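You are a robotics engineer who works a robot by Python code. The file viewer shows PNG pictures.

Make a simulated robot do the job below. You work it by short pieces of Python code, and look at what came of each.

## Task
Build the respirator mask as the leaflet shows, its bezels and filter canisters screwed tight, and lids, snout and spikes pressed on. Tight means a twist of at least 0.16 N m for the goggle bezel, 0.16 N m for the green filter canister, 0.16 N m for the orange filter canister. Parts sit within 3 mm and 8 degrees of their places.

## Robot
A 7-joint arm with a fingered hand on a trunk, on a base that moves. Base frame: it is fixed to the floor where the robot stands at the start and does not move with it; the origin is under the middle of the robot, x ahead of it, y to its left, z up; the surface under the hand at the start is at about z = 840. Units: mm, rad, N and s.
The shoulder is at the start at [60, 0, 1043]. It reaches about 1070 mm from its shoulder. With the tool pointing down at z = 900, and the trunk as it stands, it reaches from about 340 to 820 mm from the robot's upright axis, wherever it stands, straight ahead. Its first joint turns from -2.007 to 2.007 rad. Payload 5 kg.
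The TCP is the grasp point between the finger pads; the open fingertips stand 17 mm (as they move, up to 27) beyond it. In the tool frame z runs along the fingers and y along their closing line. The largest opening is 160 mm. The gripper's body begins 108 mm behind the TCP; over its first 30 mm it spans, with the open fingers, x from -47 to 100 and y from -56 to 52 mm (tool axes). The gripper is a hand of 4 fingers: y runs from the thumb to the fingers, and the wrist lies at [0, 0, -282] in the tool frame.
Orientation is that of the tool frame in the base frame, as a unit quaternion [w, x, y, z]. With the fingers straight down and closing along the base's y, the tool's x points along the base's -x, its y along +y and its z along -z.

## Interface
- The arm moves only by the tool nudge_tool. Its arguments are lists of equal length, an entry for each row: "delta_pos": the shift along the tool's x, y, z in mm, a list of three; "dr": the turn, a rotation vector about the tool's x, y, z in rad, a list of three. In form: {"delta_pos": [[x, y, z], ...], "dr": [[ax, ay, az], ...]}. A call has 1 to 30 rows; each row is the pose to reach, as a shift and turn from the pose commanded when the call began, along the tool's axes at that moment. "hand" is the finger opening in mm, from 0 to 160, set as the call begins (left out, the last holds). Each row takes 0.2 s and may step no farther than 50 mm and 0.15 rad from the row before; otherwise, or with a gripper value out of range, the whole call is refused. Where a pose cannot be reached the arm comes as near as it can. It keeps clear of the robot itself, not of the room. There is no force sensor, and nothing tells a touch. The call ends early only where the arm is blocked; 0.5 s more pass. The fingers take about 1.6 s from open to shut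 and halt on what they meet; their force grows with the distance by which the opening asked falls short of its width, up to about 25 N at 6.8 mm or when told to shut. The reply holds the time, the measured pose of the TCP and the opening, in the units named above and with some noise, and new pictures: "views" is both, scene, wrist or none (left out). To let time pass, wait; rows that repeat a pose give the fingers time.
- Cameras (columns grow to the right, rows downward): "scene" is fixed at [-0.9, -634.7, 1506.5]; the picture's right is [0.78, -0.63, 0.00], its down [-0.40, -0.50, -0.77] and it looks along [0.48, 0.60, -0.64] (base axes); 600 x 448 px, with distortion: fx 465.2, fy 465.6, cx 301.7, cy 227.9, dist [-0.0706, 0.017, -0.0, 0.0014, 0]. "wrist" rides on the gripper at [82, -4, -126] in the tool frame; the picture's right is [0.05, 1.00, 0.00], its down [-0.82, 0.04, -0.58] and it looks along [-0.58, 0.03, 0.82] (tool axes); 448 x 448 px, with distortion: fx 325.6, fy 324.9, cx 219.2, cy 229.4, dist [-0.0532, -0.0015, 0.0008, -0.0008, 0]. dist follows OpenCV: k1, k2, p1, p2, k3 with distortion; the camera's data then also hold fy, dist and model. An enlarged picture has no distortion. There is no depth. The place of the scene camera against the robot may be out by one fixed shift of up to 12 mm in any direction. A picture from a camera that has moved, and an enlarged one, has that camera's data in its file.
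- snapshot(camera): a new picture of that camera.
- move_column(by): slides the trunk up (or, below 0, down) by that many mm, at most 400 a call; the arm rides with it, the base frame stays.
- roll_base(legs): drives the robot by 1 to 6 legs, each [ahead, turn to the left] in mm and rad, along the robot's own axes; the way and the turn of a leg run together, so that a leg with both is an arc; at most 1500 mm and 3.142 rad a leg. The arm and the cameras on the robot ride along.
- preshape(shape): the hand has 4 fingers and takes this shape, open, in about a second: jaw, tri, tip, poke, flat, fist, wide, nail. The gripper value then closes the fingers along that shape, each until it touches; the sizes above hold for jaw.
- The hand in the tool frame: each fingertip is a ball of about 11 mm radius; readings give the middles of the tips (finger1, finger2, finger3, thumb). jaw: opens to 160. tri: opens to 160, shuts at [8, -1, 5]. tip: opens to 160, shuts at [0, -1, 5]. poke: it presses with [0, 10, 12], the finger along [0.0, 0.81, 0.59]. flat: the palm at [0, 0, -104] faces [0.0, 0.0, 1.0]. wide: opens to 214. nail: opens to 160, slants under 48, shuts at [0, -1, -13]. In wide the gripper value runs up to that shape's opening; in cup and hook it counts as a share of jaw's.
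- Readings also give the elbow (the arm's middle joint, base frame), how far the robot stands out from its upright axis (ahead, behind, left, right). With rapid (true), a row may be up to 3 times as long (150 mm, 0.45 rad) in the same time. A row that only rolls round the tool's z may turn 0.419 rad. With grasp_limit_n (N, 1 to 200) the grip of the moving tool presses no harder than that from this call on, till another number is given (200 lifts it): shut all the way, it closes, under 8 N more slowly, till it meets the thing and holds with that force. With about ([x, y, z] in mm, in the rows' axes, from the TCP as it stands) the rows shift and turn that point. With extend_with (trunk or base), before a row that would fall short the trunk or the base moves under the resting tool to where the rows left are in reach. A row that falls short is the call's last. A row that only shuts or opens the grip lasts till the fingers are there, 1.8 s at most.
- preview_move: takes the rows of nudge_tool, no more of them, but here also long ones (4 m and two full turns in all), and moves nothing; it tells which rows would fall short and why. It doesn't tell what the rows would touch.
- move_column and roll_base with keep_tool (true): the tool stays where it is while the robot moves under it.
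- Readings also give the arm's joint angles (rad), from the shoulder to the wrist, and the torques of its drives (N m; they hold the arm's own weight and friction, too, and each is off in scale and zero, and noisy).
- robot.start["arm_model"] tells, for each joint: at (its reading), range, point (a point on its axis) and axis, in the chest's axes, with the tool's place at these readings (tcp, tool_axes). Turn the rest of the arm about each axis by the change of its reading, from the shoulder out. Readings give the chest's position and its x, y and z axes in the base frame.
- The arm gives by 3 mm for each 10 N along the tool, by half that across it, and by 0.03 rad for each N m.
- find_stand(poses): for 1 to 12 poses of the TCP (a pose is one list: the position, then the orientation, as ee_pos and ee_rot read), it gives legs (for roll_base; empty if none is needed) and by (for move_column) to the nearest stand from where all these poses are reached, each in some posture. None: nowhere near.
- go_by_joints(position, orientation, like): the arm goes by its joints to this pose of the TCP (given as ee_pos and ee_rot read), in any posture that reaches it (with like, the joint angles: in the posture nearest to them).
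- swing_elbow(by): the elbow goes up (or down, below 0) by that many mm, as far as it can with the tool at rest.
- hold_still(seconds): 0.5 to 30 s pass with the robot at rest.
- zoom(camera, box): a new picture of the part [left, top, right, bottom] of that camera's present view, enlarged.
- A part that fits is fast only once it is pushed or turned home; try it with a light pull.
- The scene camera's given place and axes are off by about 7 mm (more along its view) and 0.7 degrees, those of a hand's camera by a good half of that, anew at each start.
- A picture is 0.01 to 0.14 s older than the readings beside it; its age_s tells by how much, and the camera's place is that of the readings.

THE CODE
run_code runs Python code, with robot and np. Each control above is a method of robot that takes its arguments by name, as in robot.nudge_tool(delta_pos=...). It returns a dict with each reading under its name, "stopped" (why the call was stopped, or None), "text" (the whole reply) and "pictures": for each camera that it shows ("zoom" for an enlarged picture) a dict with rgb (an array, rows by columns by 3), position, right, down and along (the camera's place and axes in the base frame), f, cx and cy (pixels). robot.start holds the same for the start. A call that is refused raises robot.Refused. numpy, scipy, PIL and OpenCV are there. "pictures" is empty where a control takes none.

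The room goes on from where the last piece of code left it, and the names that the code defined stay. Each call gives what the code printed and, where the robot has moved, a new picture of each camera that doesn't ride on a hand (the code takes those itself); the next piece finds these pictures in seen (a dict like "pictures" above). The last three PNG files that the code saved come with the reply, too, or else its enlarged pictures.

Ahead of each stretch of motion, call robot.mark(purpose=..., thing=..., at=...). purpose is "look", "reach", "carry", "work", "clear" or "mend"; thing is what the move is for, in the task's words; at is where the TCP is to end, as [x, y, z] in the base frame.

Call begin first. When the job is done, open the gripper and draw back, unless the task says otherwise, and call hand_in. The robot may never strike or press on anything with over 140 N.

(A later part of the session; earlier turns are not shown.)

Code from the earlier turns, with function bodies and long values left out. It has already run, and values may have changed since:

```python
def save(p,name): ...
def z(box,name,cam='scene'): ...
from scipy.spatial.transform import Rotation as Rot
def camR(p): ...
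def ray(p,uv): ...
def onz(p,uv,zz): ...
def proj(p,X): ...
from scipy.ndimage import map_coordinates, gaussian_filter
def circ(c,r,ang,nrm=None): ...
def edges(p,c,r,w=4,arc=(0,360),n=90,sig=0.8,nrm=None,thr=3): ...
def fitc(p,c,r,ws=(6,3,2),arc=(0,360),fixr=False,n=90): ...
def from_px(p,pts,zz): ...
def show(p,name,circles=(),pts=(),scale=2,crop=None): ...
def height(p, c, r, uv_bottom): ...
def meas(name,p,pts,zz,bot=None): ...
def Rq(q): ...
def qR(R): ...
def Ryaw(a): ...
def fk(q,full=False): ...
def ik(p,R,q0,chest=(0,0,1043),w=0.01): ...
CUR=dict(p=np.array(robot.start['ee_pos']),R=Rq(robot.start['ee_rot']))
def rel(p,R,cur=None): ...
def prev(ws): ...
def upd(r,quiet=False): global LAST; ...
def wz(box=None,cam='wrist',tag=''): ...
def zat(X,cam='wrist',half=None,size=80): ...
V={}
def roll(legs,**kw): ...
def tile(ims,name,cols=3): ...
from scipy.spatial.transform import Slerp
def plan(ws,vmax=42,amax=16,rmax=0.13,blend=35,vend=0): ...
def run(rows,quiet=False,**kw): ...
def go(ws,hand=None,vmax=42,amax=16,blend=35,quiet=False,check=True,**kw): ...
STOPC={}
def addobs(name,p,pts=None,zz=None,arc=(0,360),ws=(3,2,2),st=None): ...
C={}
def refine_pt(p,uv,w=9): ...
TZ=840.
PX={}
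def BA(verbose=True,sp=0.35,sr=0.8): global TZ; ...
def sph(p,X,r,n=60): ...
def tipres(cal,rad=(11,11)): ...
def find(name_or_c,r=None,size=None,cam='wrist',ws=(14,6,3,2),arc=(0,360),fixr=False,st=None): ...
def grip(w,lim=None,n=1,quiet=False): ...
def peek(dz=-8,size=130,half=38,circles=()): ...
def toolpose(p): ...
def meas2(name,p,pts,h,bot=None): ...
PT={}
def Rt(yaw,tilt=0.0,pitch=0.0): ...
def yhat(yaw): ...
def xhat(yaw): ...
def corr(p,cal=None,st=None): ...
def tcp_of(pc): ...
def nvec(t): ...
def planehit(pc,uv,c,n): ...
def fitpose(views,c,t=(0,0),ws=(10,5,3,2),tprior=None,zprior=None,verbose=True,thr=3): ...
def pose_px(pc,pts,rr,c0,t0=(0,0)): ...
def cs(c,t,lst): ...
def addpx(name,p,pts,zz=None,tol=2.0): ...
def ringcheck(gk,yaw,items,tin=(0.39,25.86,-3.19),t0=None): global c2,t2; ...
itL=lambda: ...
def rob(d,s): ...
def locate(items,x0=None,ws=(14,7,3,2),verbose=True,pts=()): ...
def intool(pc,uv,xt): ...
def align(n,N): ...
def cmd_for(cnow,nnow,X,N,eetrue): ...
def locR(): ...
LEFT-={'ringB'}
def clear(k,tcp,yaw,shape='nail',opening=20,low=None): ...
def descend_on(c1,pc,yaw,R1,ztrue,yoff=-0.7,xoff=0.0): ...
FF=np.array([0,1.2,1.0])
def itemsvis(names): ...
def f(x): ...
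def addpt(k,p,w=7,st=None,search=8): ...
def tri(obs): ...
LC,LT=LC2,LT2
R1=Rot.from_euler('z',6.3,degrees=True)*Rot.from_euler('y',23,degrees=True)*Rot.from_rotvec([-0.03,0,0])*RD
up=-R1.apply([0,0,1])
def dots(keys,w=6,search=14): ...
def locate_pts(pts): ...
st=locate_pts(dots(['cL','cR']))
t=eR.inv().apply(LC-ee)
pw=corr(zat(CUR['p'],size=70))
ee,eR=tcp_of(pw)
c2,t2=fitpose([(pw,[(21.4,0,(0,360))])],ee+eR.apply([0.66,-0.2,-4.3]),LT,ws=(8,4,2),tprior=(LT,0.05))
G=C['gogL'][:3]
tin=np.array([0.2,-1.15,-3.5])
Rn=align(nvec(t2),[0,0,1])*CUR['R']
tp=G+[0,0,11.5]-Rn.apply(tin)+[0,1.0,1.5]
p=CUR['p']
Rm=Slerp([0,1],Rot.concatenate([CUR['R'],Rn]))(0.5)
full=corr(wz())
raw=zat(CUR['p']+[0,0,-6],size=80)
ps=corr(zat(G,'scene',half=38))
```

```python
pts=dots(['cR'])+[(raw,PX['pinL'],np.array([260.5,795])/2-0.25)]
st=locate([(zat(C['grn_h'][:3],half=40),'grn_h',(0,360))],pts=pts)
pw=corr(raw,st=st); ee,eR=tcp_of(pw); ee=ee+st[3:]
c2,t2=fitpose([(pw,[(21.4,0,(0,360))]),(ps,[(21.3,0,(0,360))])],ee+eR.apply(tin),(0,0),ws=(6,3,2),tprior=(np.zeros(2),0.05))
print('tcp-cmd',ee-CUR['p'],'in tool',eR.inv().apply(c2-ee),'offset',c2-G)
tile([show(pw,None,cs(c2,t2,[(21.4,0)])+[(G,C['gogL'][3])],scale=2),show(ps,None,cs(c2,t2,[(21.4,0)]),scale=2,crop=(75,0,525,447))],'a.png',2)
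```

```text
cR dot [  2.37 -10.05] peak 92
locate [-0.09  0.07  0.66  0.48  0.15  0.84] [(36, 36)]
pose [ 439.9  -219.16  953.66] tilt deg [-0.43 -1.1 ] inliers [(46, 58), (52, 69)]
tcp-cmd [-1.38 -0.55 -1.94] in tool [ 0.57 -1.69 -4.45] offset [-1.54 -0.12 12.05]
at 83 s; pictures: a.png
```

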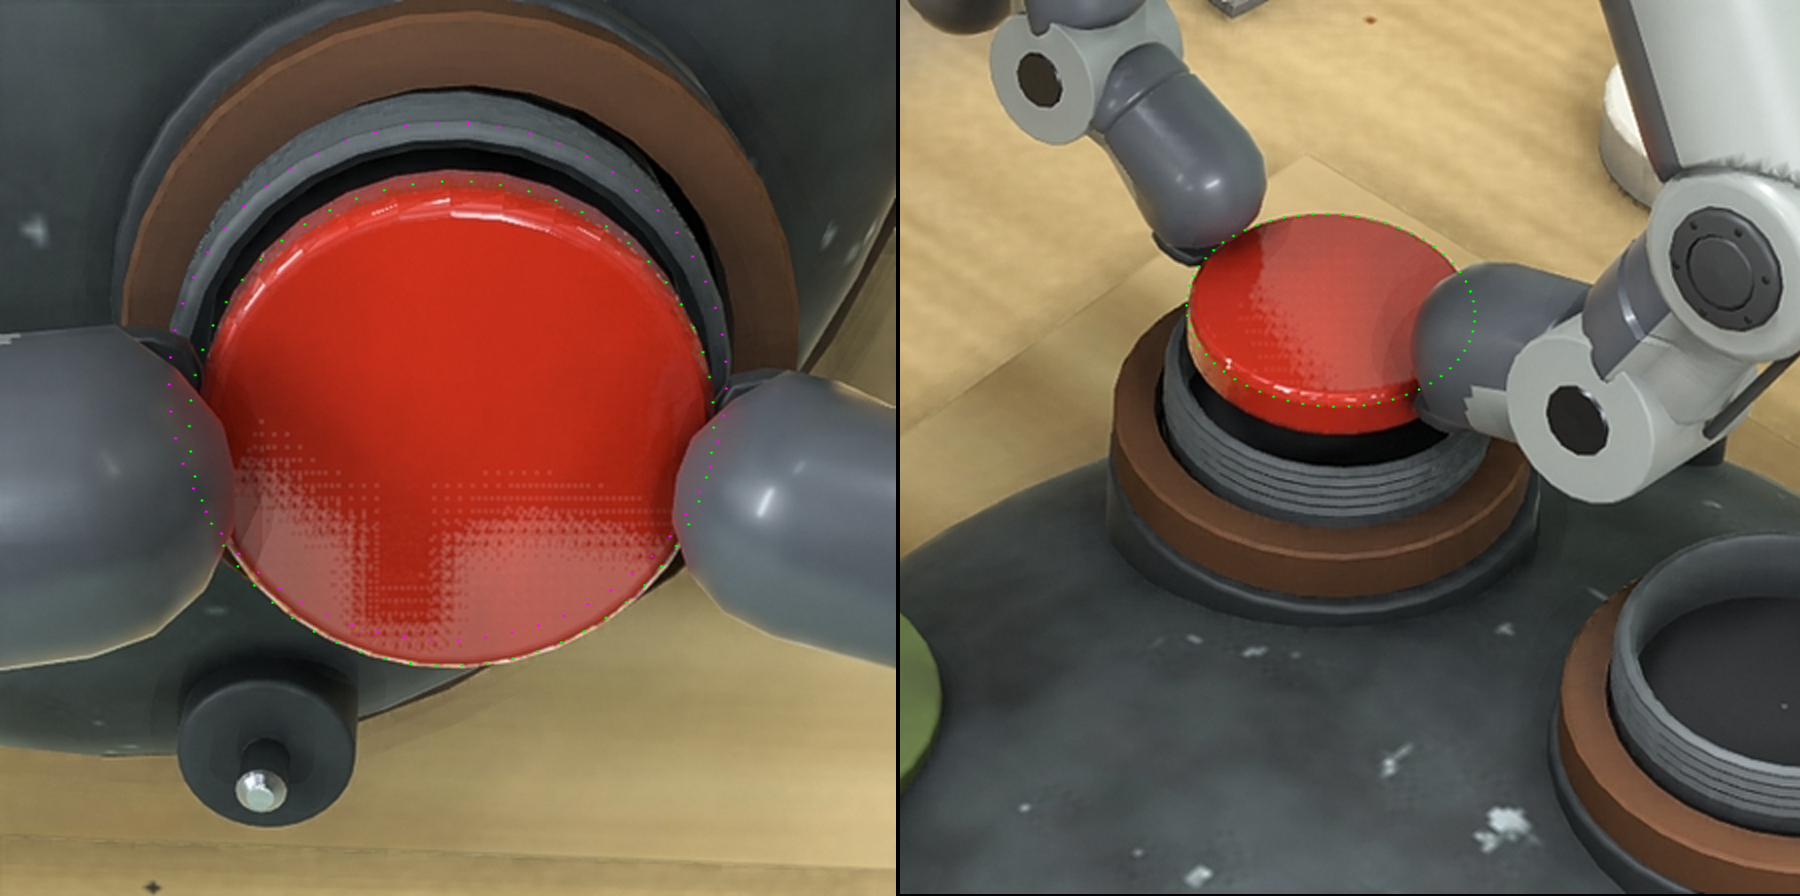

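```python
Rn=CUR['R']; p=CUR['p']+[1.3,0.1,0]
r=run([(p+[0,0,-2.5],Rn),(p+[0,0,-5.2],Rn),(p+[0,0,-7.2],Rn)])
def lenscheck(gk,other,tin,rr=21.4,items=None,extra=None,t0=(0,0)):
    G=C[gk][:3]; raw=zat(CUR['p']+[0,0,-3],size=80); ps=corr(zat(G,'scene',half=38))
    pts=dots(other)
    st=locate(items() if items else [],pts=pts) if items else locate_pts(pts)
    pw=corr(raw,st=st); ee,eR=tcp_of(pw); ee=ee+st[3:]
    c2,t2=fitpose([(pw,[(rr,0,(0,360))]),(ps,[(rr-0.1,0,(0,360))])],ee+eR.apply(tin),t0,ws=(6,3,2),tprior=(np.zeros(2),0.05))
    print('tcp-cmd',ee-CUR['p'],'in tool',eR.inv().apply(c2-ee),'offset',c2-G)
    tile([show(pw,None,cs(c2,t2,[(rr,0)])+[(G,C[gk][3])],scale=2),show(ps,None,cs(c2,t2,[(rr,0)]),scale=2,crop=(75,0,525,447))],'a.png',2)
    return c2-G,t2,ee
d,t2,ee=lenscheck('gogL',['cR'],[0.4,-1.6,-4.0],items=lambda:[(zat(C['grn_h'][:3],half=40),'grn_h',(0,360)),(zat(CUR['p']+[0,0,-3],size=80),'gogL',(130,240))])
```

```text
t 83.5 stop None pos [440.6, -218.3, 943.0] err [-1.64 -1.51 -0.94] rot(mrad) [ 2.19 -1.03 -0.73] grip 32.3
   tips [[29.7, 105.6, -0.2], [-0.2, 26.1, -11.6], [-29.8, 99.9, 2.1], [-0.2, -30.5, -13.5]] 
   q [0.436, 0.564, 0.105, 1.44, -0.567, 1.536, -2.443] tau [-0.3, -24.77, 1.26, -11.36, 0.43, 0.29, -0.24]
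cR dot [ -6.98 -10.72] peak 108
locate [ 0.15  0.15 -0.3   0.78  0.66  0.37] [(22, 22), (27, 27)]
pose [ 442.5  -218.85  945.99] tilt deg [  0.15 -11.38] inliers [(67, 75), (58, 74)]
tcp-cmd [-0.41 -0.77 -1.81] in tool [ 0.1  -1.31 -3.91] offset [1.06 0.18 4.38]
at 84 s; pictures: scene, a.png
```

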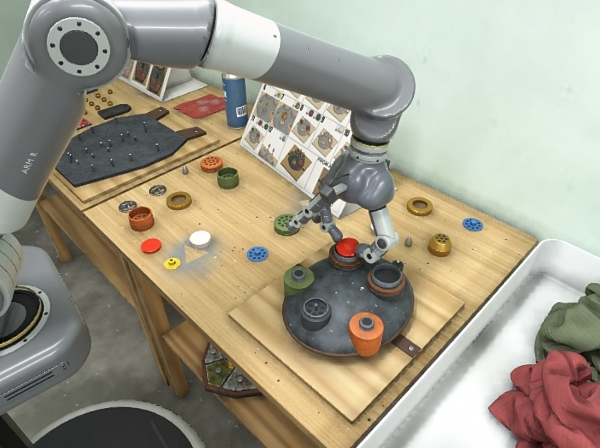

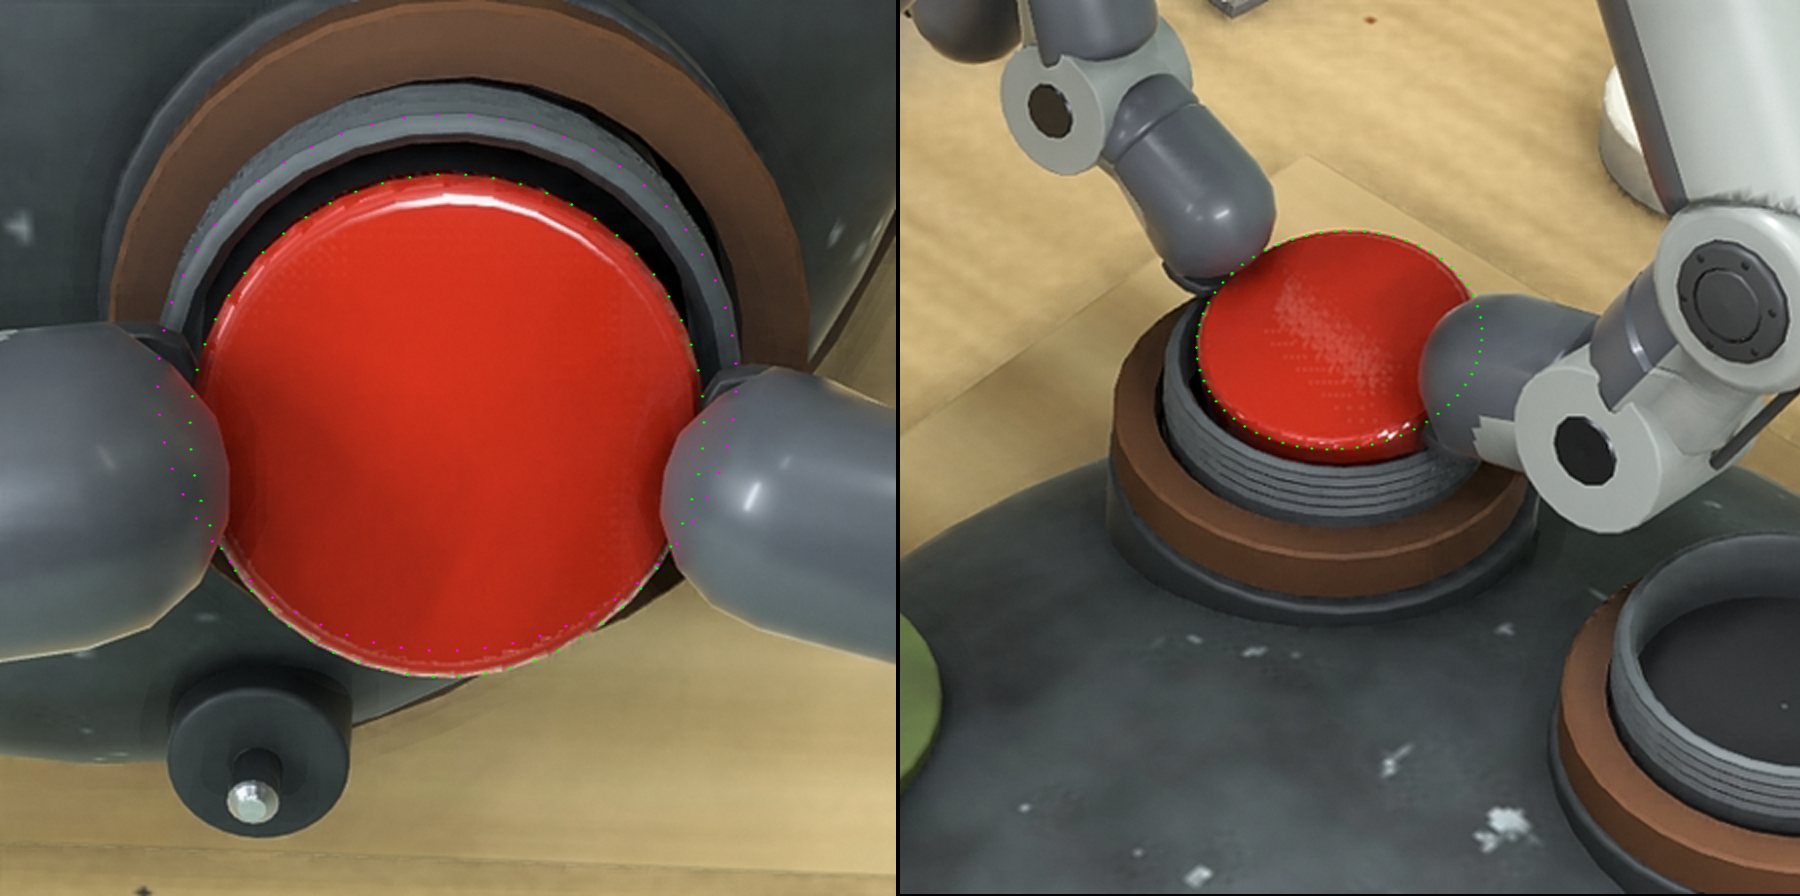

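```python
r=run([(CUR['p']+[-1.7,-0.2,-0.3],Rn)]*2)
d,t2,ee=lenscheck('gogL',['cR'],[0.1,-1.3,-3.9],items=lambda:[(zat(C['grn_h'][:3],half=40),'grn_h',(0,360)),(zat(CUR['p']+[0,0,-3],size=80),'gogL',(130,240))],t0=t2)
if -1.6<d[0]<0.2:
    robot.mark(purpose='clear',thing='first red lens',at=[440,-218,985])
    r=grip(46,n=2); a,b=peek(-8,size=100)
```

```text
t 84.0 stop None pos [440.4, -218.9, 943.2] err [-0.14 -1.91 -0.44] rot(mrad) [ 2.19 -1.03 -0.73] grip 32.3
   tips [[29.7, 105.6, -0.2], [-0.2, 26.1, -11.6], [-29.8, 99.9, 2.1], [-0.2, -30.5, -13.5]] 
   q [0.438, 0.56, 0.105, 1.445, -0.565, 1.532, -2.442] tau [0.2, -24.82, -0.21, -10.92, 0.11, 0.46, -0.2]
cR dot [-8.59  3.22] peak 98
locate [ 0.19  0.19 -0.16 -0.34  0.68 -0.01] [(28, 28), (26, 27)]
pose [ 441.26 -218.9   945.68] tilt deg [  0.3  -11.37] inliers [(71, 76), (65, 74)]
tcp-cmd [-0.   -0.64 -1.72] in tool [ 0.03 -1.29 -3.82] offset [-0.18  0.14  4.07]
t 85.5 stop None pos [440.4, -219.0, 943.1] err [-0.14 -2.01 -0.54] rot(mrad) [ 2.19 -1.03 -0.73] grip 46.9
   tips [[30.8, 120.8, -11.6], [-0.4, 33.1, -10.9], [-29.8, 124.5, -13.9], [0.1, -35.9, -13.7]] 
   q [0.438, 0.56, 0.105, 1.445, -0.565, 1.532, -2.443] tau [-0.89, -24.42, 0.2, -11.25, 0.12, 0.42, -0.21]
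at 86 s; pictures: scene, a.png
```

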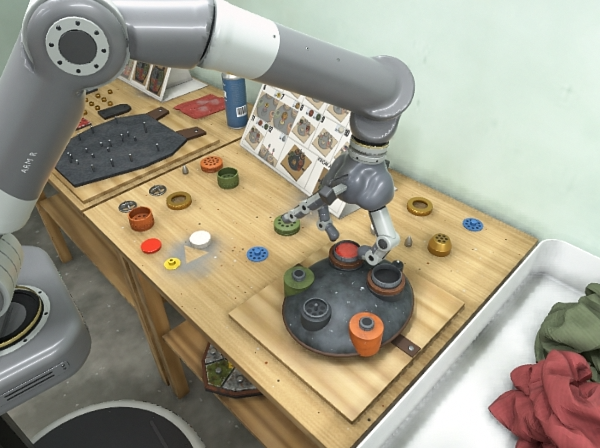

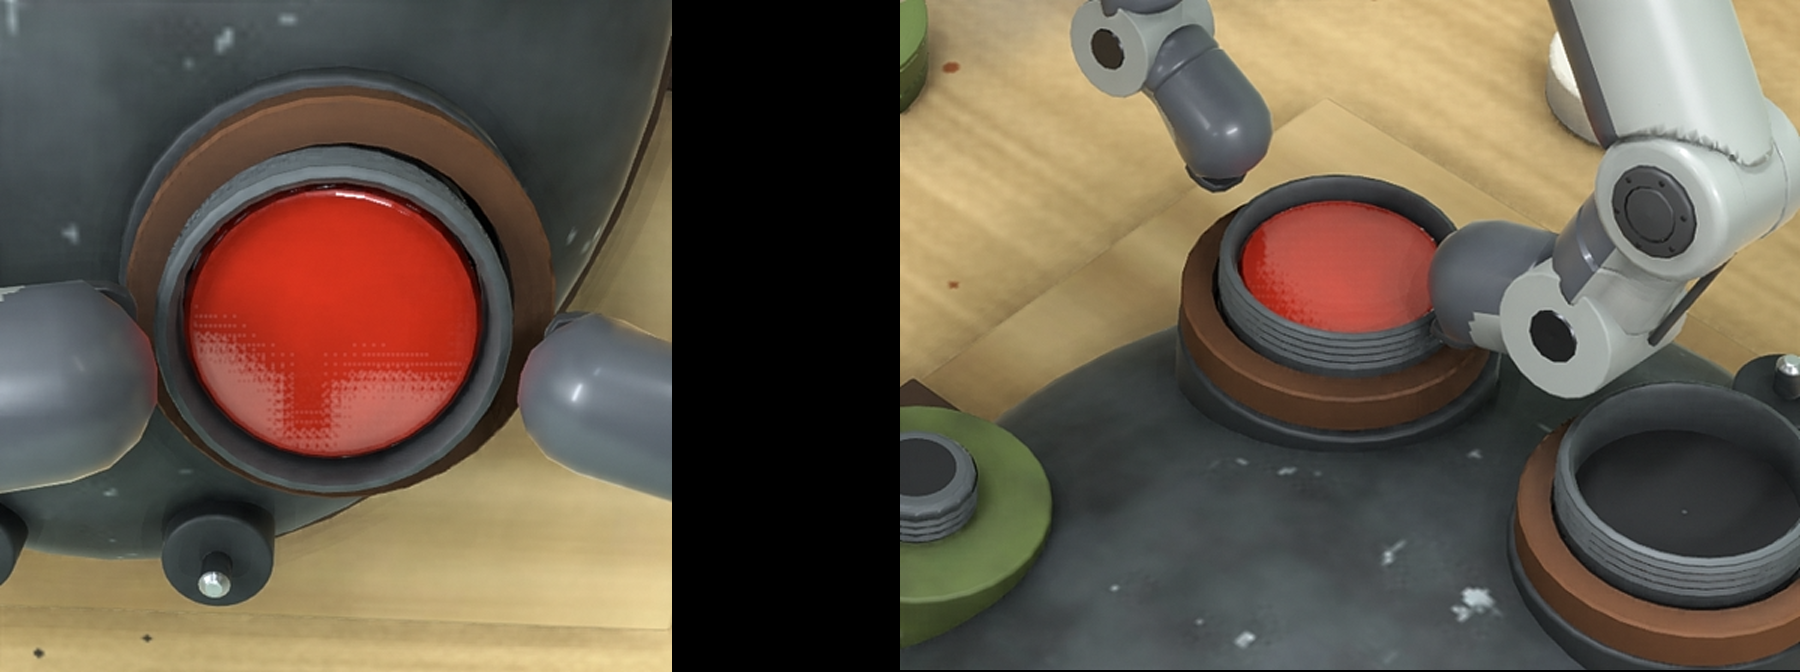

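```python
cc,tt=fitpose([(a,[(21.4,0,(0,360))]),(b,[(21.3,0,(-60,130))])],C['gogL'][:3]+[0,0,-5],(0,0),ws=(5,3,2)); print('lens in cup',cc-C['gogL'][:3])
LEFT-={'lensB'}
yaw=35; R1=Rt(yaw,0.012); cl=PT['lensA'][:3].copy(); cl[2]=TZ+6.5
print(clear('lensA',cl,yaw,opening=46))
tp=cl+0.5*yhat(yaw)+FF; tp[2]=859
robot.mark(purpose='reach',thing='second red lens',at=[float(tp[0]),float(tp[1]),842])
p=CUR['p']
r=go([([p[0]-5,p[1]+8,990],Rt(8,0.012,0.1)),([tp[0]+15,tp[1]-20,925],R1),([tp[0],tp[1],890],R1),(tp,R1)],blend=45,grasp_limit_n=200)
c1,r1,pc=find(cl,21.4,size=80,ws=(16,8,4,2))
ee,eR=tcp_of(pc); print(ee-CUR['p'], eR.inv().apply(c1-ee))
a,b=peek(-5,size=130,circles=[(c1,r1)])
```

```text
pose [ 441.27 -219.03  936.23] tilt deg [ 1.8  -2.09] inliers [(49, 85), (33, 40)]
lens in cup [-0.17  0.01 -5.38]
(21.4, 'spare', 'canO')
t 88.8 stop None pos [203.7, 119.8, 859.6] err [ 0.43 -3.78  0.6 ] rot(mrad) [ 4.22  1.76 -3.43] grip 47.0
   tips [[30.0, 124.9, -15.3], [-0.4, 33.1, -10.9], [-29.0, 125.0, -15.0], [0.1, -35.9, -13.7]] 
   q [0.106, 0.017, 0.485, 2.475, -0.187, 0.761, -2.004] tau [-0.34, -9.07, -1.04, -9.02, 0.25, 0.16, -0.27]
found [203.85 121.4  846.71] D 42.78 n 89 res 0.04
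[ 1.1  -3.34 -1.68] [-0.22  1.1  10.63]
at 89 s; pictures: scene, a.png
```

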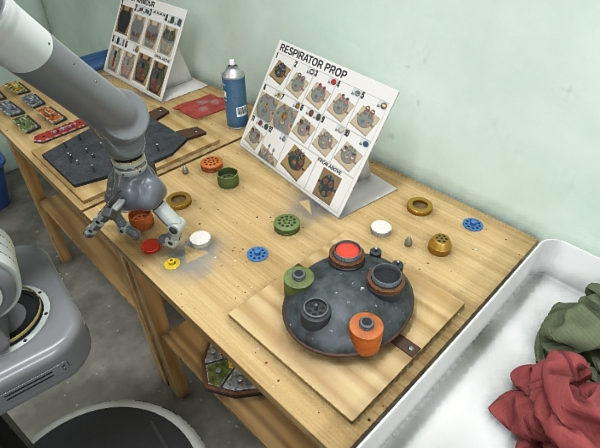

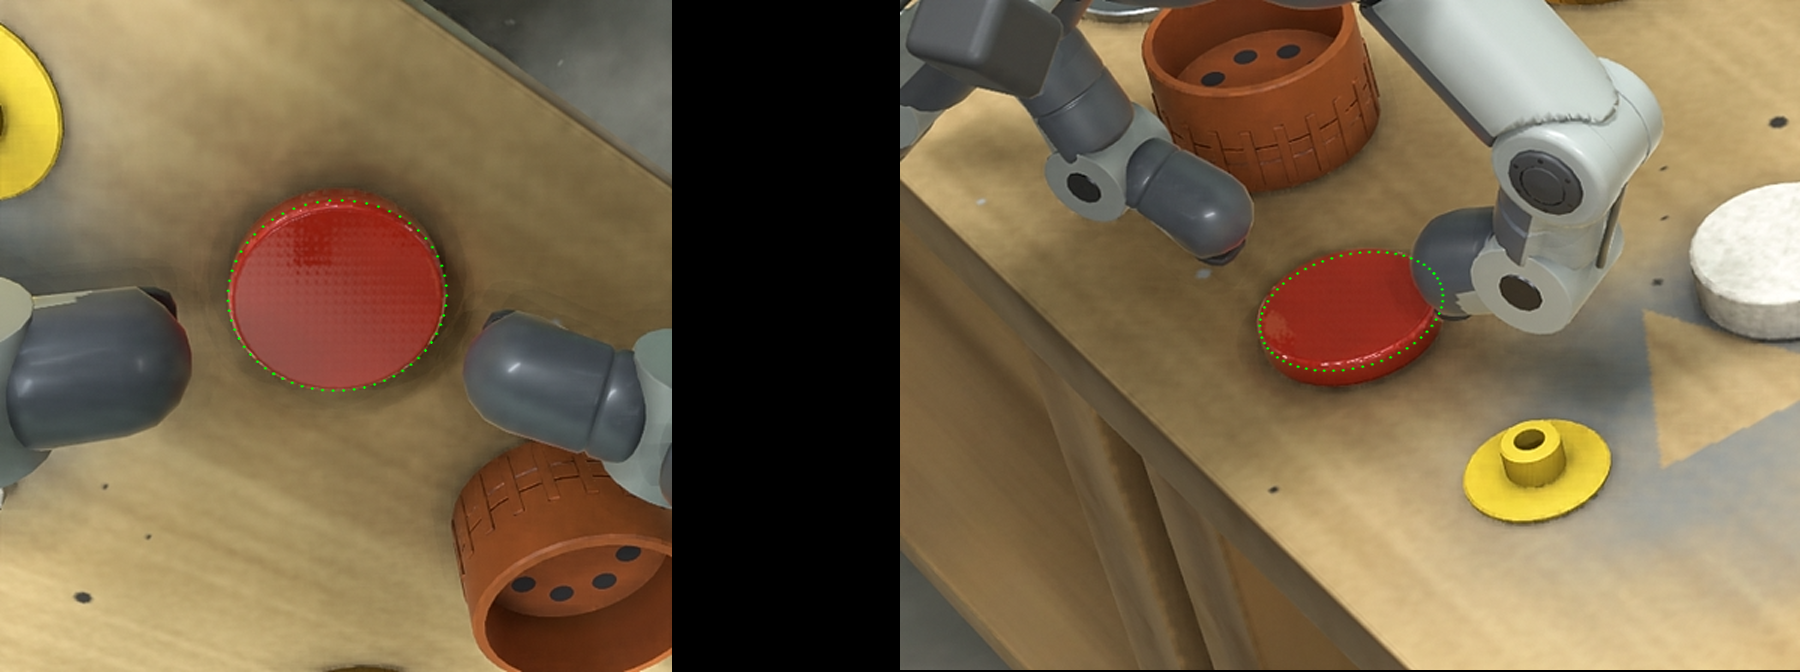

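```python
def intool_circle(c,rr,size=70,ws=(10,5,3,2),arc=(0,360)):
    pw=corr(zat(c,size=size)); ee,eR=tcp_of(pw)
    c2,t2=fitpose([(pw,[(rr,0,arc)])],c,(0,0),ws=ws,tprior=(np.zeros(2),0.002),verbose=True)
    t=eR.inv().apply(c2-ee); print('in tool',t); return t,pw,c2
r=descend_on(c1,pc,yaw,R1,TZ+1.7,yoff=-0.7)
t,pw,c2=intool_circle(c1,21.42)
if -6<t[2]<-3.8 and abs(t[0])<2:
    r=grip(0,5,n=5)
    robot.mark(purpose='carry',thing='second red lens',at=[451,-303,943])
    p=CUR['p'].copy()
    r=run([(p+[0,0,h],R1) for h in (4,10,18)])
    t,pw,c2=intool_circle(c1+[0,0,18],21.42)
a,b=peek(-5,size=100)
```

```text
shift [ -0.92   1.73 -15.41]
t 90.1 stop None pos [203.8, 122.6, 843.2] err [ 1.45 -2.71 -0.39] rot(mrad) [ 4.22  1.76 -3.43] grip 47.0
   tips [[30.0, 124.9, -15.3], [-0.4, 33.1, -10.9], [-29.0, 125.0, -15.0], [0.1, -35.9, -13.7]] 
   q [0.094, 0.063, 0.489, 2.485, -0.206, 0.702, -1.943] tau [0.22, -8.97, -0.57, -7.8, 0.04, 0.25, -0.14]
pose [203.81 122.29 846.27] tilt deg [ 0.14 -0.26] inliers [(89, 90)]
in tool [ 1.01 -1.67 -4.14]
t 92.2 stop None pos [202.3, 123.5, 844.4] err [-0.05 -1.81  0.81] rot(mrad) [ 9.94  3.55 -1.53] grip 31.0
   tips [[30.5, 103.4, 0.1], [-0.4, 25.3, -11.8], [-28.9, 106.0, -2.2], [0.0, -31.4, -13.2]] 
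   q [0.099, 0.061, 0.487, 2.484, -0.19, 0.703, -1.965] tau [0.63, -9.62, -1.05, -7.43, -0.19, 0.0, -0.11]
t 93.3 stop None pos [203.4, 124.0, 861.2] err [ 1.05 -1.31 -0.39] rot(mrad) [ 4.22  1.76 -3.43] grip 31.0
   tips [[29.9, 99.7, 1.6], [-0.4, 25.3, -11.8], [-29.9, 100.7, 2.6], [0.0, -31.4, -13.2]] 
   q [0.096, 0.012, 0.49, 2.47, -0.185, 0.77, -1.995] tau [-0.77, -8.58, -0.43, -9.09, 0.08, 0.29, -0.1]
pose [203.63 122.49 863.99] tilt deg [ 4.4  -0.09] inliers [(54, 58)]
in tool [ 1.85 -2.81 -3.68]
at 93 s; pictures: scene, a.png
```

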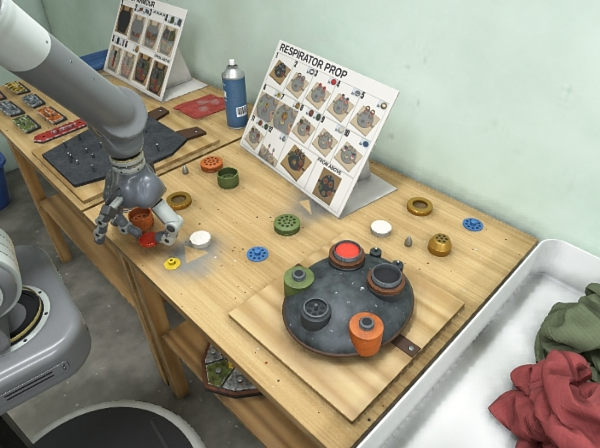

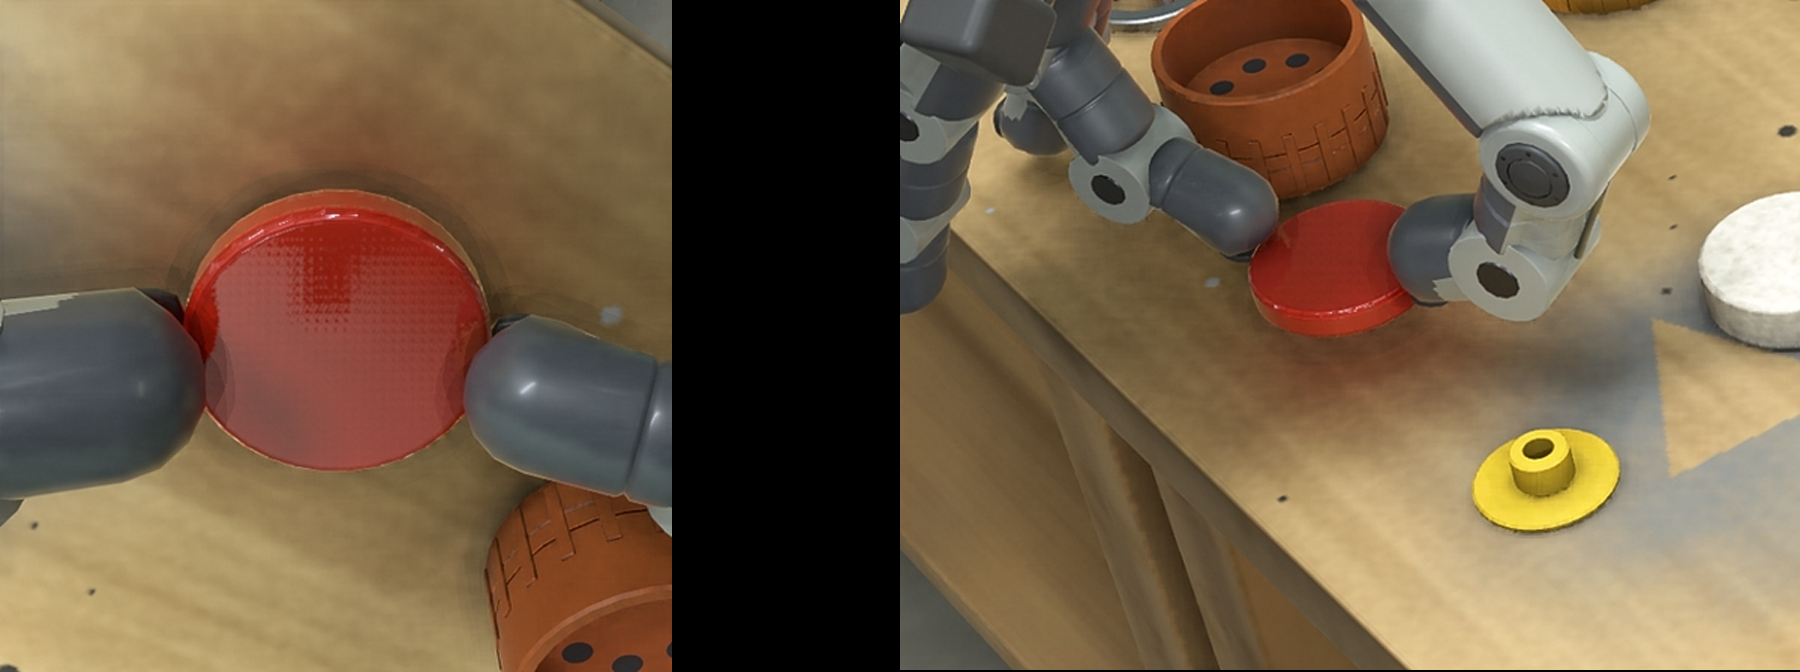

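```python
yaw=-35; R1=Rt(yaw,0.012); G=C['gogR'][:3]; tin=np.array([1.5,-2.6,-3.9])
tp=G+[0,0,11.5]-R1.apply(tin)+[0,1.0,1.5]
p=CUR['p']
r=go([([p[0]+25,p[1]-35,935],Rt(28,0.012)),([tp[0]-70,tp[1]+110,978],Rt(-20,0.012)),([tp[0],tp[1],970],R1),(tp,R1)],vmax=36,amax=9,blend=45)
itR=lambda:[(zat(C['org_h'][:3],half=38),'org_h',(0,360)),(zat(CUR['p']+[0,0,-3],size=80),'gogR',(90,200))]
d,t2,ee=lenscheck('gogR',[],tin,items=itR)
```

```text
t 97.4 stop None pos [453.4, -304.4, 949.4] err [-0.08 -2.23 -1.34] rot(mrad) [ 2.92  0.77 -0.38] grip 31.0
   tips [[29.9, 99.7, 1.6], [-0.4, 25.3, -11.8], [-29.9, 100.7, 2.6], [0.0, -31.4, -13.2]] 
   q [0.541, 0.572, 0.031, 1.396, -0.396, 1.386, -1.866] tau [-0.34, -25.84, -0.73, -11.59, 0.31, 0.2, -0.17]
locate [ 0.08 -0.04 -0.22  0.48 -0.22 -0.15] [(24, 25), (7, 14)]
pose [ 453.35 -305.32  952.98] tilt deg [-0.29  0.66] inliers [(69, 74), (33, 57)]
tcp-cmd [ 2.17 -2.17 -2.08] in tool [ 1.32 -2.07 -4.35] offset [ 2.61 -0.84 11.37]
at 97 s; pictures: scene, a.png
```

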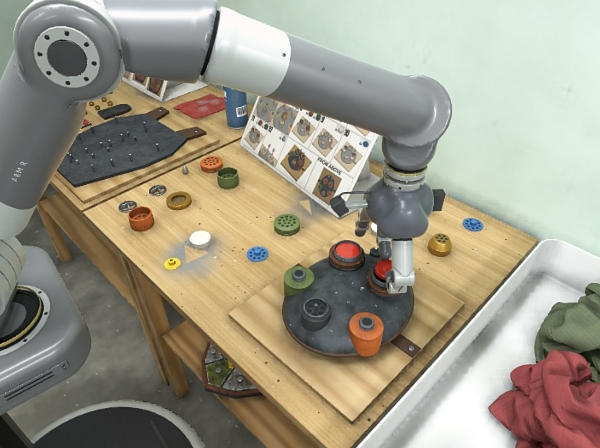

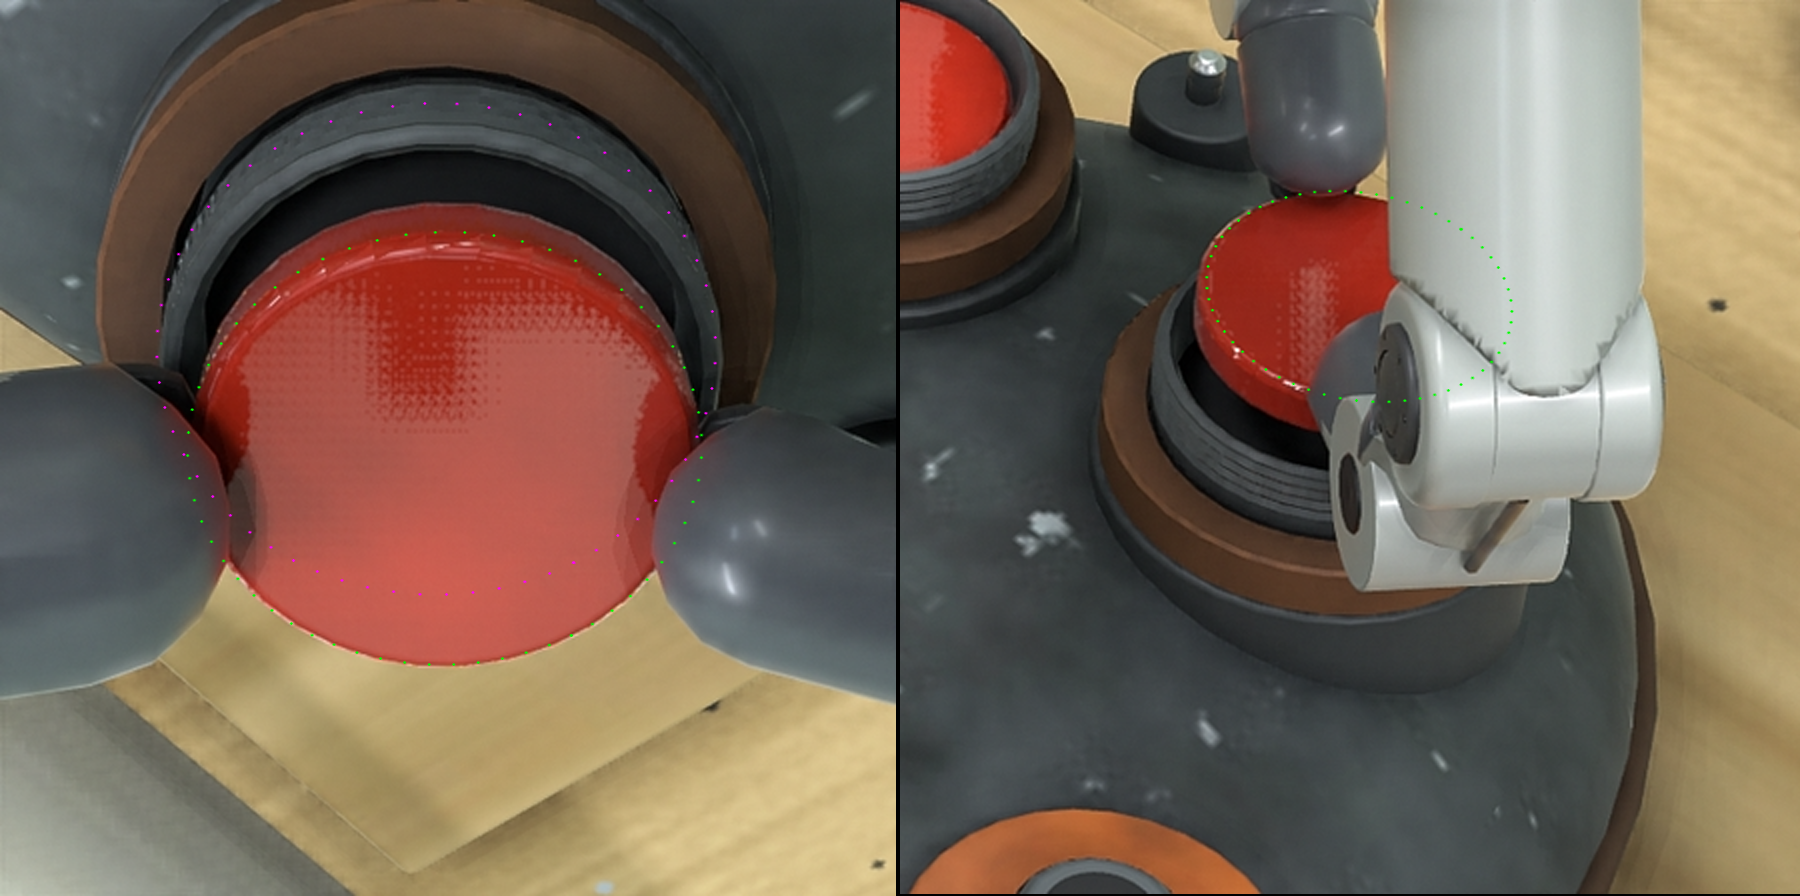

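```python
s12=STOPC[V[12]['full']['stop']]
for g_ in ('L','R'):
    pc=corr(V[12]['gog'+g_],st=s12); G_=C['gog'+g_]
    for r0 in (22.5,23.3,24.6):
        c_,r_,e,m=fitc(pc,G_[:3],r0,ws=(2.5,2)); print(g_,r0,c_-G_[:3],'r %.2f n %d'%(r_,len(e)))
pc=corr(V[12]['gogR'],st=s12); show(pc,'a.png',[(C['gogR'][:3],24.58),(C['gogR'][:3],23.2)],scale=2)
p=zat(C['org_h'][:3],half=38); show(corr(p),'b.png',[(C['org_h'][:3],C['org_h'][3])],scale=1.5)
```

```text
L 22.5 [0.31 0.19 0.  ] r 22.51 n 76
L 23.3 [-0.14  0.16  0.  ] r 23.28 n 71
L 24.6 [-0.17 -0.04  0.  ] r 24.51 n 65
R 22.5 [-0.05 -0.26  0.  ] r 22.38 n 72
R 23.3 [-0.23 -0.23  0.  ] r 23.18 n 76
R 24.6 [-0.1  -0.08  0.  ] r 24.49 n 74
at 97 s; pictures: a.png, b.png
```

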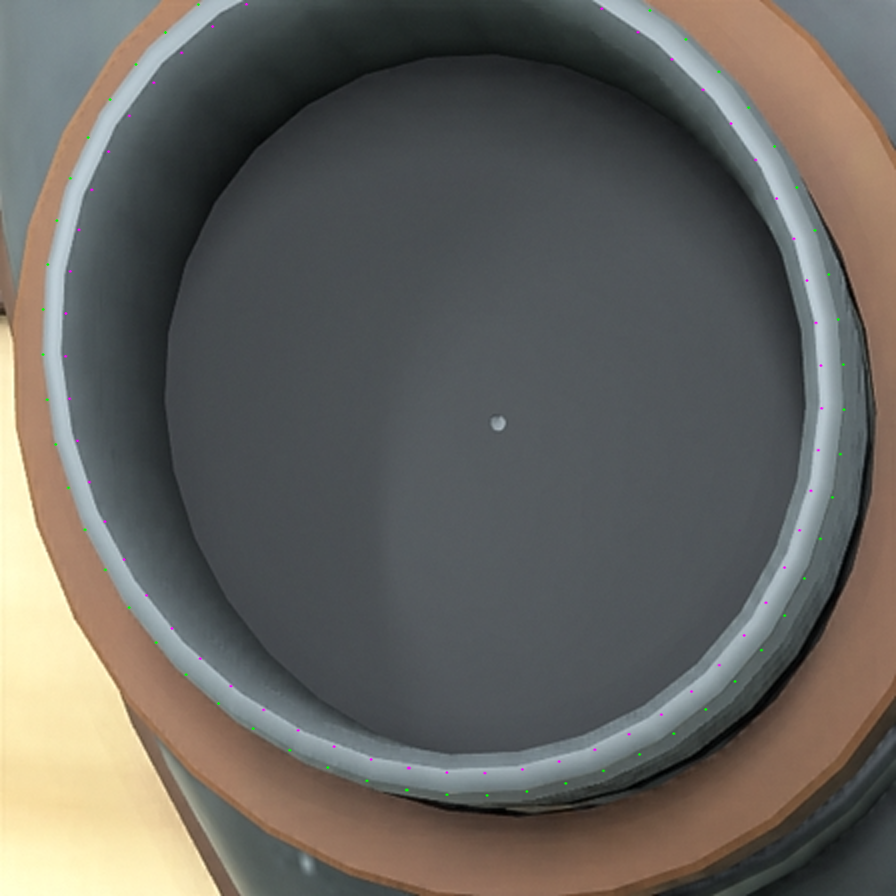

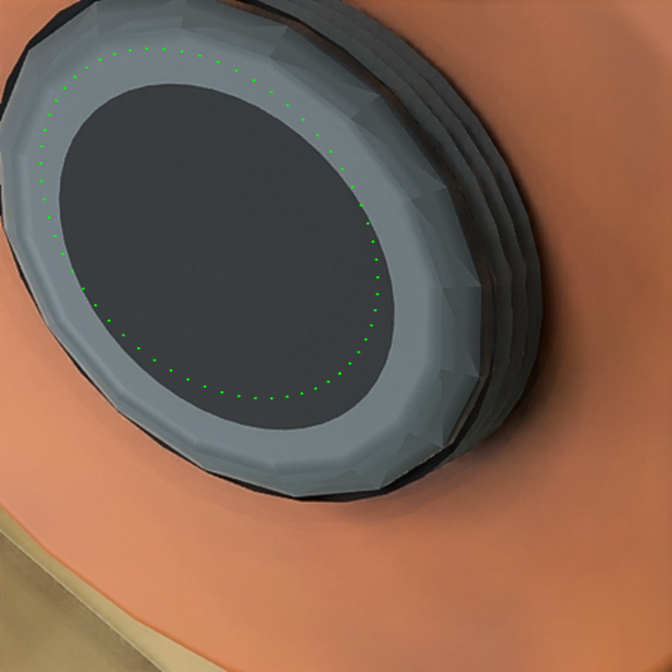

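```python
TEMPL={'gogL':[(23.85,1),(22.3,-.5),(25.4,-.5)],'gogR':[(23.85,1),(22.3,-.5),(25.4,-.5)],'org_h':[(8.6,1),(7.3,-1)],'grn_h':[(8.6,1),(7.3,-1)],'sno_i':[(18.6,1),(17.2,-1)]}
def coarse(items,R=3.6,step=0.3,zs=np.arange(-2.4,2.5,0.6)):
    g=np.arange(-R,R+1e-6,step); GX,GY,GZ=np.meshgrid(g,g,zs,indexing='ij'); D=np.c_[GX.ravel(),GY.ravel(),GZ.ravel()]
    S=np.zeros(len(D))
    for p,k,arc in items:
        c=C[k]; pc=corr(p); im=gaussian_filter(p['rgb'].astype(float).mean(2),1.2); ang=np.radians(np.arange(arc[0],arc[1],8.)); v=0; ok=True
        for rr,wt in TEMPL[k]:
            X=(circ(c[:3],rr,ang)[None]-D[:,None]).reshape(-1,3); uv=proj(pc,X)
            ok=ok&(uv.min(1)>1)&(uv[:,0]<im.shape[1]-2)&(uv[:,1]<im.shape[0]-2)
            v=v+wt*map_coordinates(im,[uv[:,1],uv[:,0]],order=1,mode='nearest')
        S+=(np.clip(v,-15,25)*ok).reshape(len(D),-1).sum(1)
    S=S-6*(D**2*[1,1,2]).sum(1); return np.r_[0,0,0,D[np.argmax(S)]]
def locate2(items,pts=()):
    x0=coarse(items); return locate(items,x0,ws=(4,2.5,2),pts=pts)
def auto_items(names):
    full=corr(wz()); out=[]
    for k in names:
        ang=np.linspace(0,6.28,24); uv=proj(full,circ(C[k][:3],C[k][3],ang)); dep=(C[k][:3]-full['position'])@full['along']
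        ins=(uv>0).all(1)&(uv<448).all(1)
        if dep>30 and ins.mean()>0.3: out.append((zat(C[k][:3],size=2*C[k][3]+22),k,(0,360)))
    return out
def where(names=('gogL','gogR','org_h','grn_h','sno_i'),pic='b.png'):
    items=auto_items(names); st=locate2(items)
    full=corr(wz(),st=st); ee,eR=tcp_of(full); ee=ee+st[3:]
    if pic: tile([show(corr(p,st=st),None,[(C[k][:3],C[k][3])],scale=1) for p,k,_ in items],pic,len(items))
    print([k for _,k,_ in items],'tcp-cmd',ee-CUR['p']); return st,ee,eR
def lenscheck(gk,tin,rr=21.4,t0=(0,0),names=('gogL','gogR','org_h','grn_h','sno_i'),sarc=(0,360),tsd=0.05):
    G=C[gk][:3]; st,ee,eR=where(names); raw=zat(CUR['p']+[0,0,-3],size=80); ps=corr(zat(G,'scene',half=38))
    pw=corr(raw,st=st)
    c2,t2=fitpose([(pw,[(rr,0,(0,360))]),(ps,[(rr-0.1,0,sarc)])],ee+eR.apply(tin),t0,ws=(6,3,2),tprior=(np.zeros(2),tsd))
    print('in tool',eR.inv().apply(c2-ee),'offset',c2-G)
    tile([show(pw,None,cs(c2,t2,[(rr,0)])+[(G,C[gk][3])],scale=2),show(ps,None,cs(c2,t2,[(rr,0)]),scale=2,crop=(75,0,525,447))],'a.png',2)
    return c2-G,t2,ee
d,t2,ee=lenscheck('gogR',[1.3,-2.1,-4.2],sarc=(60,210))
```

```text
locate [ 0.43 -0.19 -1.15 -1.39  0.43  0.11] [(44, 55), (36, 49), (90, 90)]
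['gogL', 'gogR', 'org_h'] tcp-cmd [ 0.3  -1.51 -1.82]
pose [ 451.76 -304.8   952.7 ] tilt deg [-0.01 -0.21] inliers [(72, 79), (24, 32)]
in tool [ 1.01 -2.03 -3.8 ] offset [ 1.02 -0.32 11.08]
at 97 s; pictures: b.png, a.png
```

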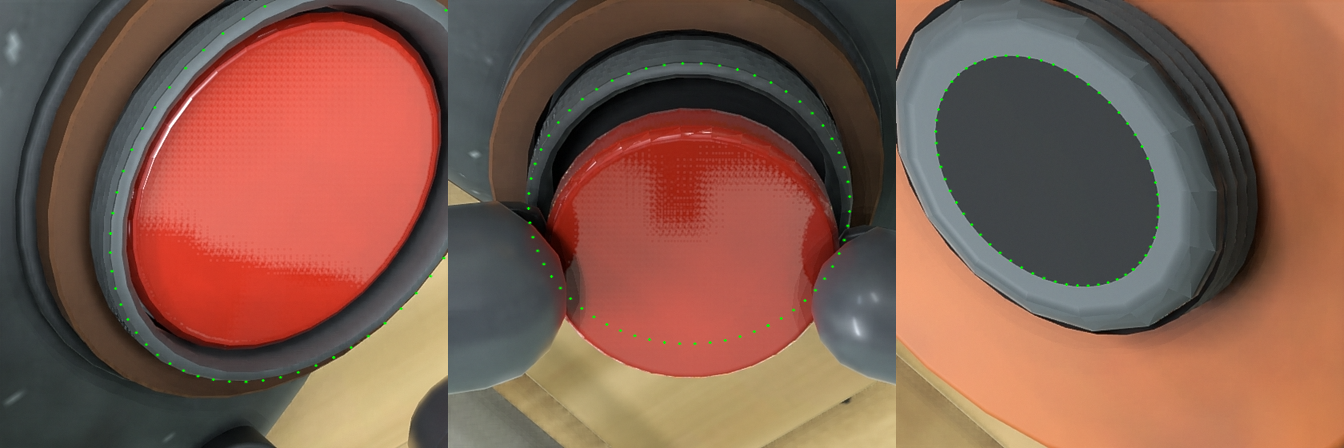

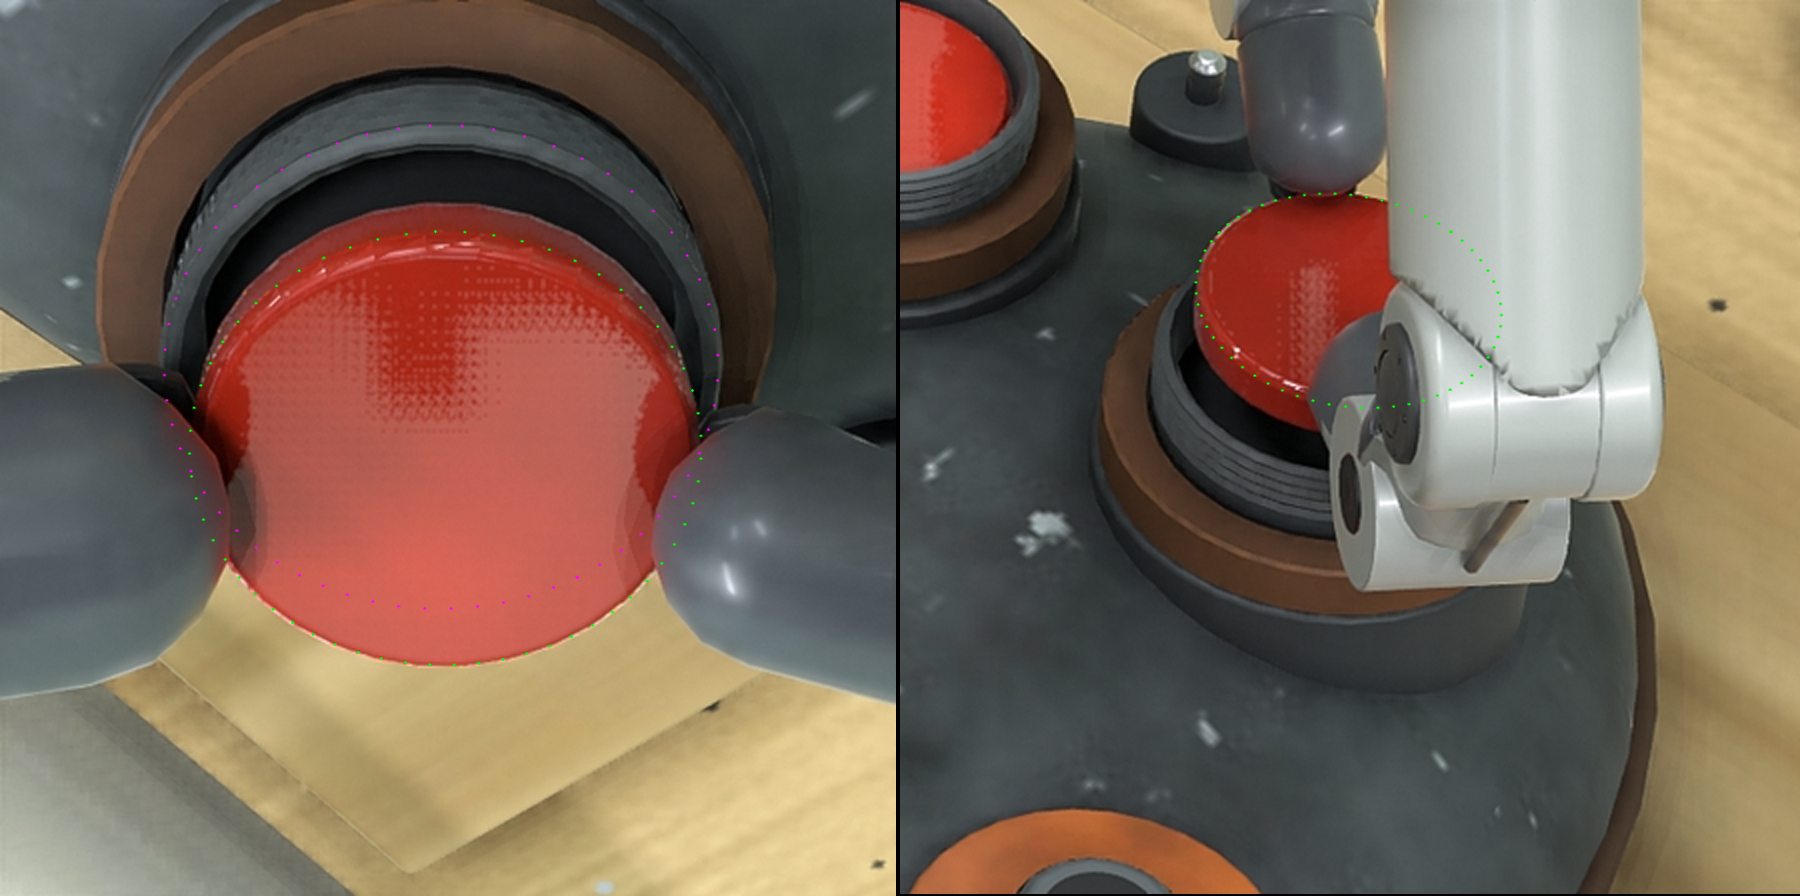

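```python
p=CUR['p']+[-1.0,0.4,0]
r=run([(p+[0,0,-2.5],R1),(p+[0,0,-5.0],R1),(p+[0,0,-6.6],R1),(p+[0,0,-7.0],R1)])
d,t2,ee=lenscheck('gogR',[1.0,-2.0,-3.8],sarc=(60,210),tsd=0.15)
if np.linalg.norm(d[:2])<0.9:
    robot.mark(purpose='clear',thing='second red lens',at=[452,-302,985])
    r=grip(46,n=2); a,b=peek(-8,size=100)
```

```text
t 98.4 stop None pos [452.4, -304.3, 943.1] err [-0.08 -2.53 -0.64] rot(mrad) [ 2.92  0.77 -0.38] grip 31.0
   tips [[29.9, 99.7, 1.6], [-0.4, 25.3, -11.8], [-29.9, 100.7, 2.6], [0.0, -31.4, -13.2]] 
   q [0.541, 0.572, 0.033, 1.412, -0.389, 1.365, -1.857] tau [0.46, -24.73, -0.16, -11.67, 0.3, 0.18, -0.21]
locate [ 0.35  0.17 -0.72  0.27  0.27  0.38] [(36, 50), (42, 61), (75, 75)]
['gogL', 'gogR', 'org_h'] tcp-cmd [ 0.75 -0.88 -1.21]
pose [ 451.   -303.75  946.73] tilt deg [0.21 0.29] inliers [(71, 75), (26, 32)]
in tool [ 1.2  -2.13 -4.22] offset [0.26 0.73 5.12]
t 99.9 stop None pos [452.3, -304.3, 943.2] err [-0.18 -2.53 -0.54] rot(mrad) [ 2.32 -1.14 -0.39] grip 47.3
   tips [[30.3, 119.6, -10.6], [-0.4, 33.6, -11.8], [-30.4, 124.7, -15.0], [0.5, -35.9, -14.1]] 
   q [0.541, 0.572, 0.033, 1.412, -0.389, 1.365, -1.857] tau [-0.57, -24.9, -0.23, -11.37, 0.3, 0.16, -0.24]
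at 100 s; pictures: scene, b.png, a.png
```

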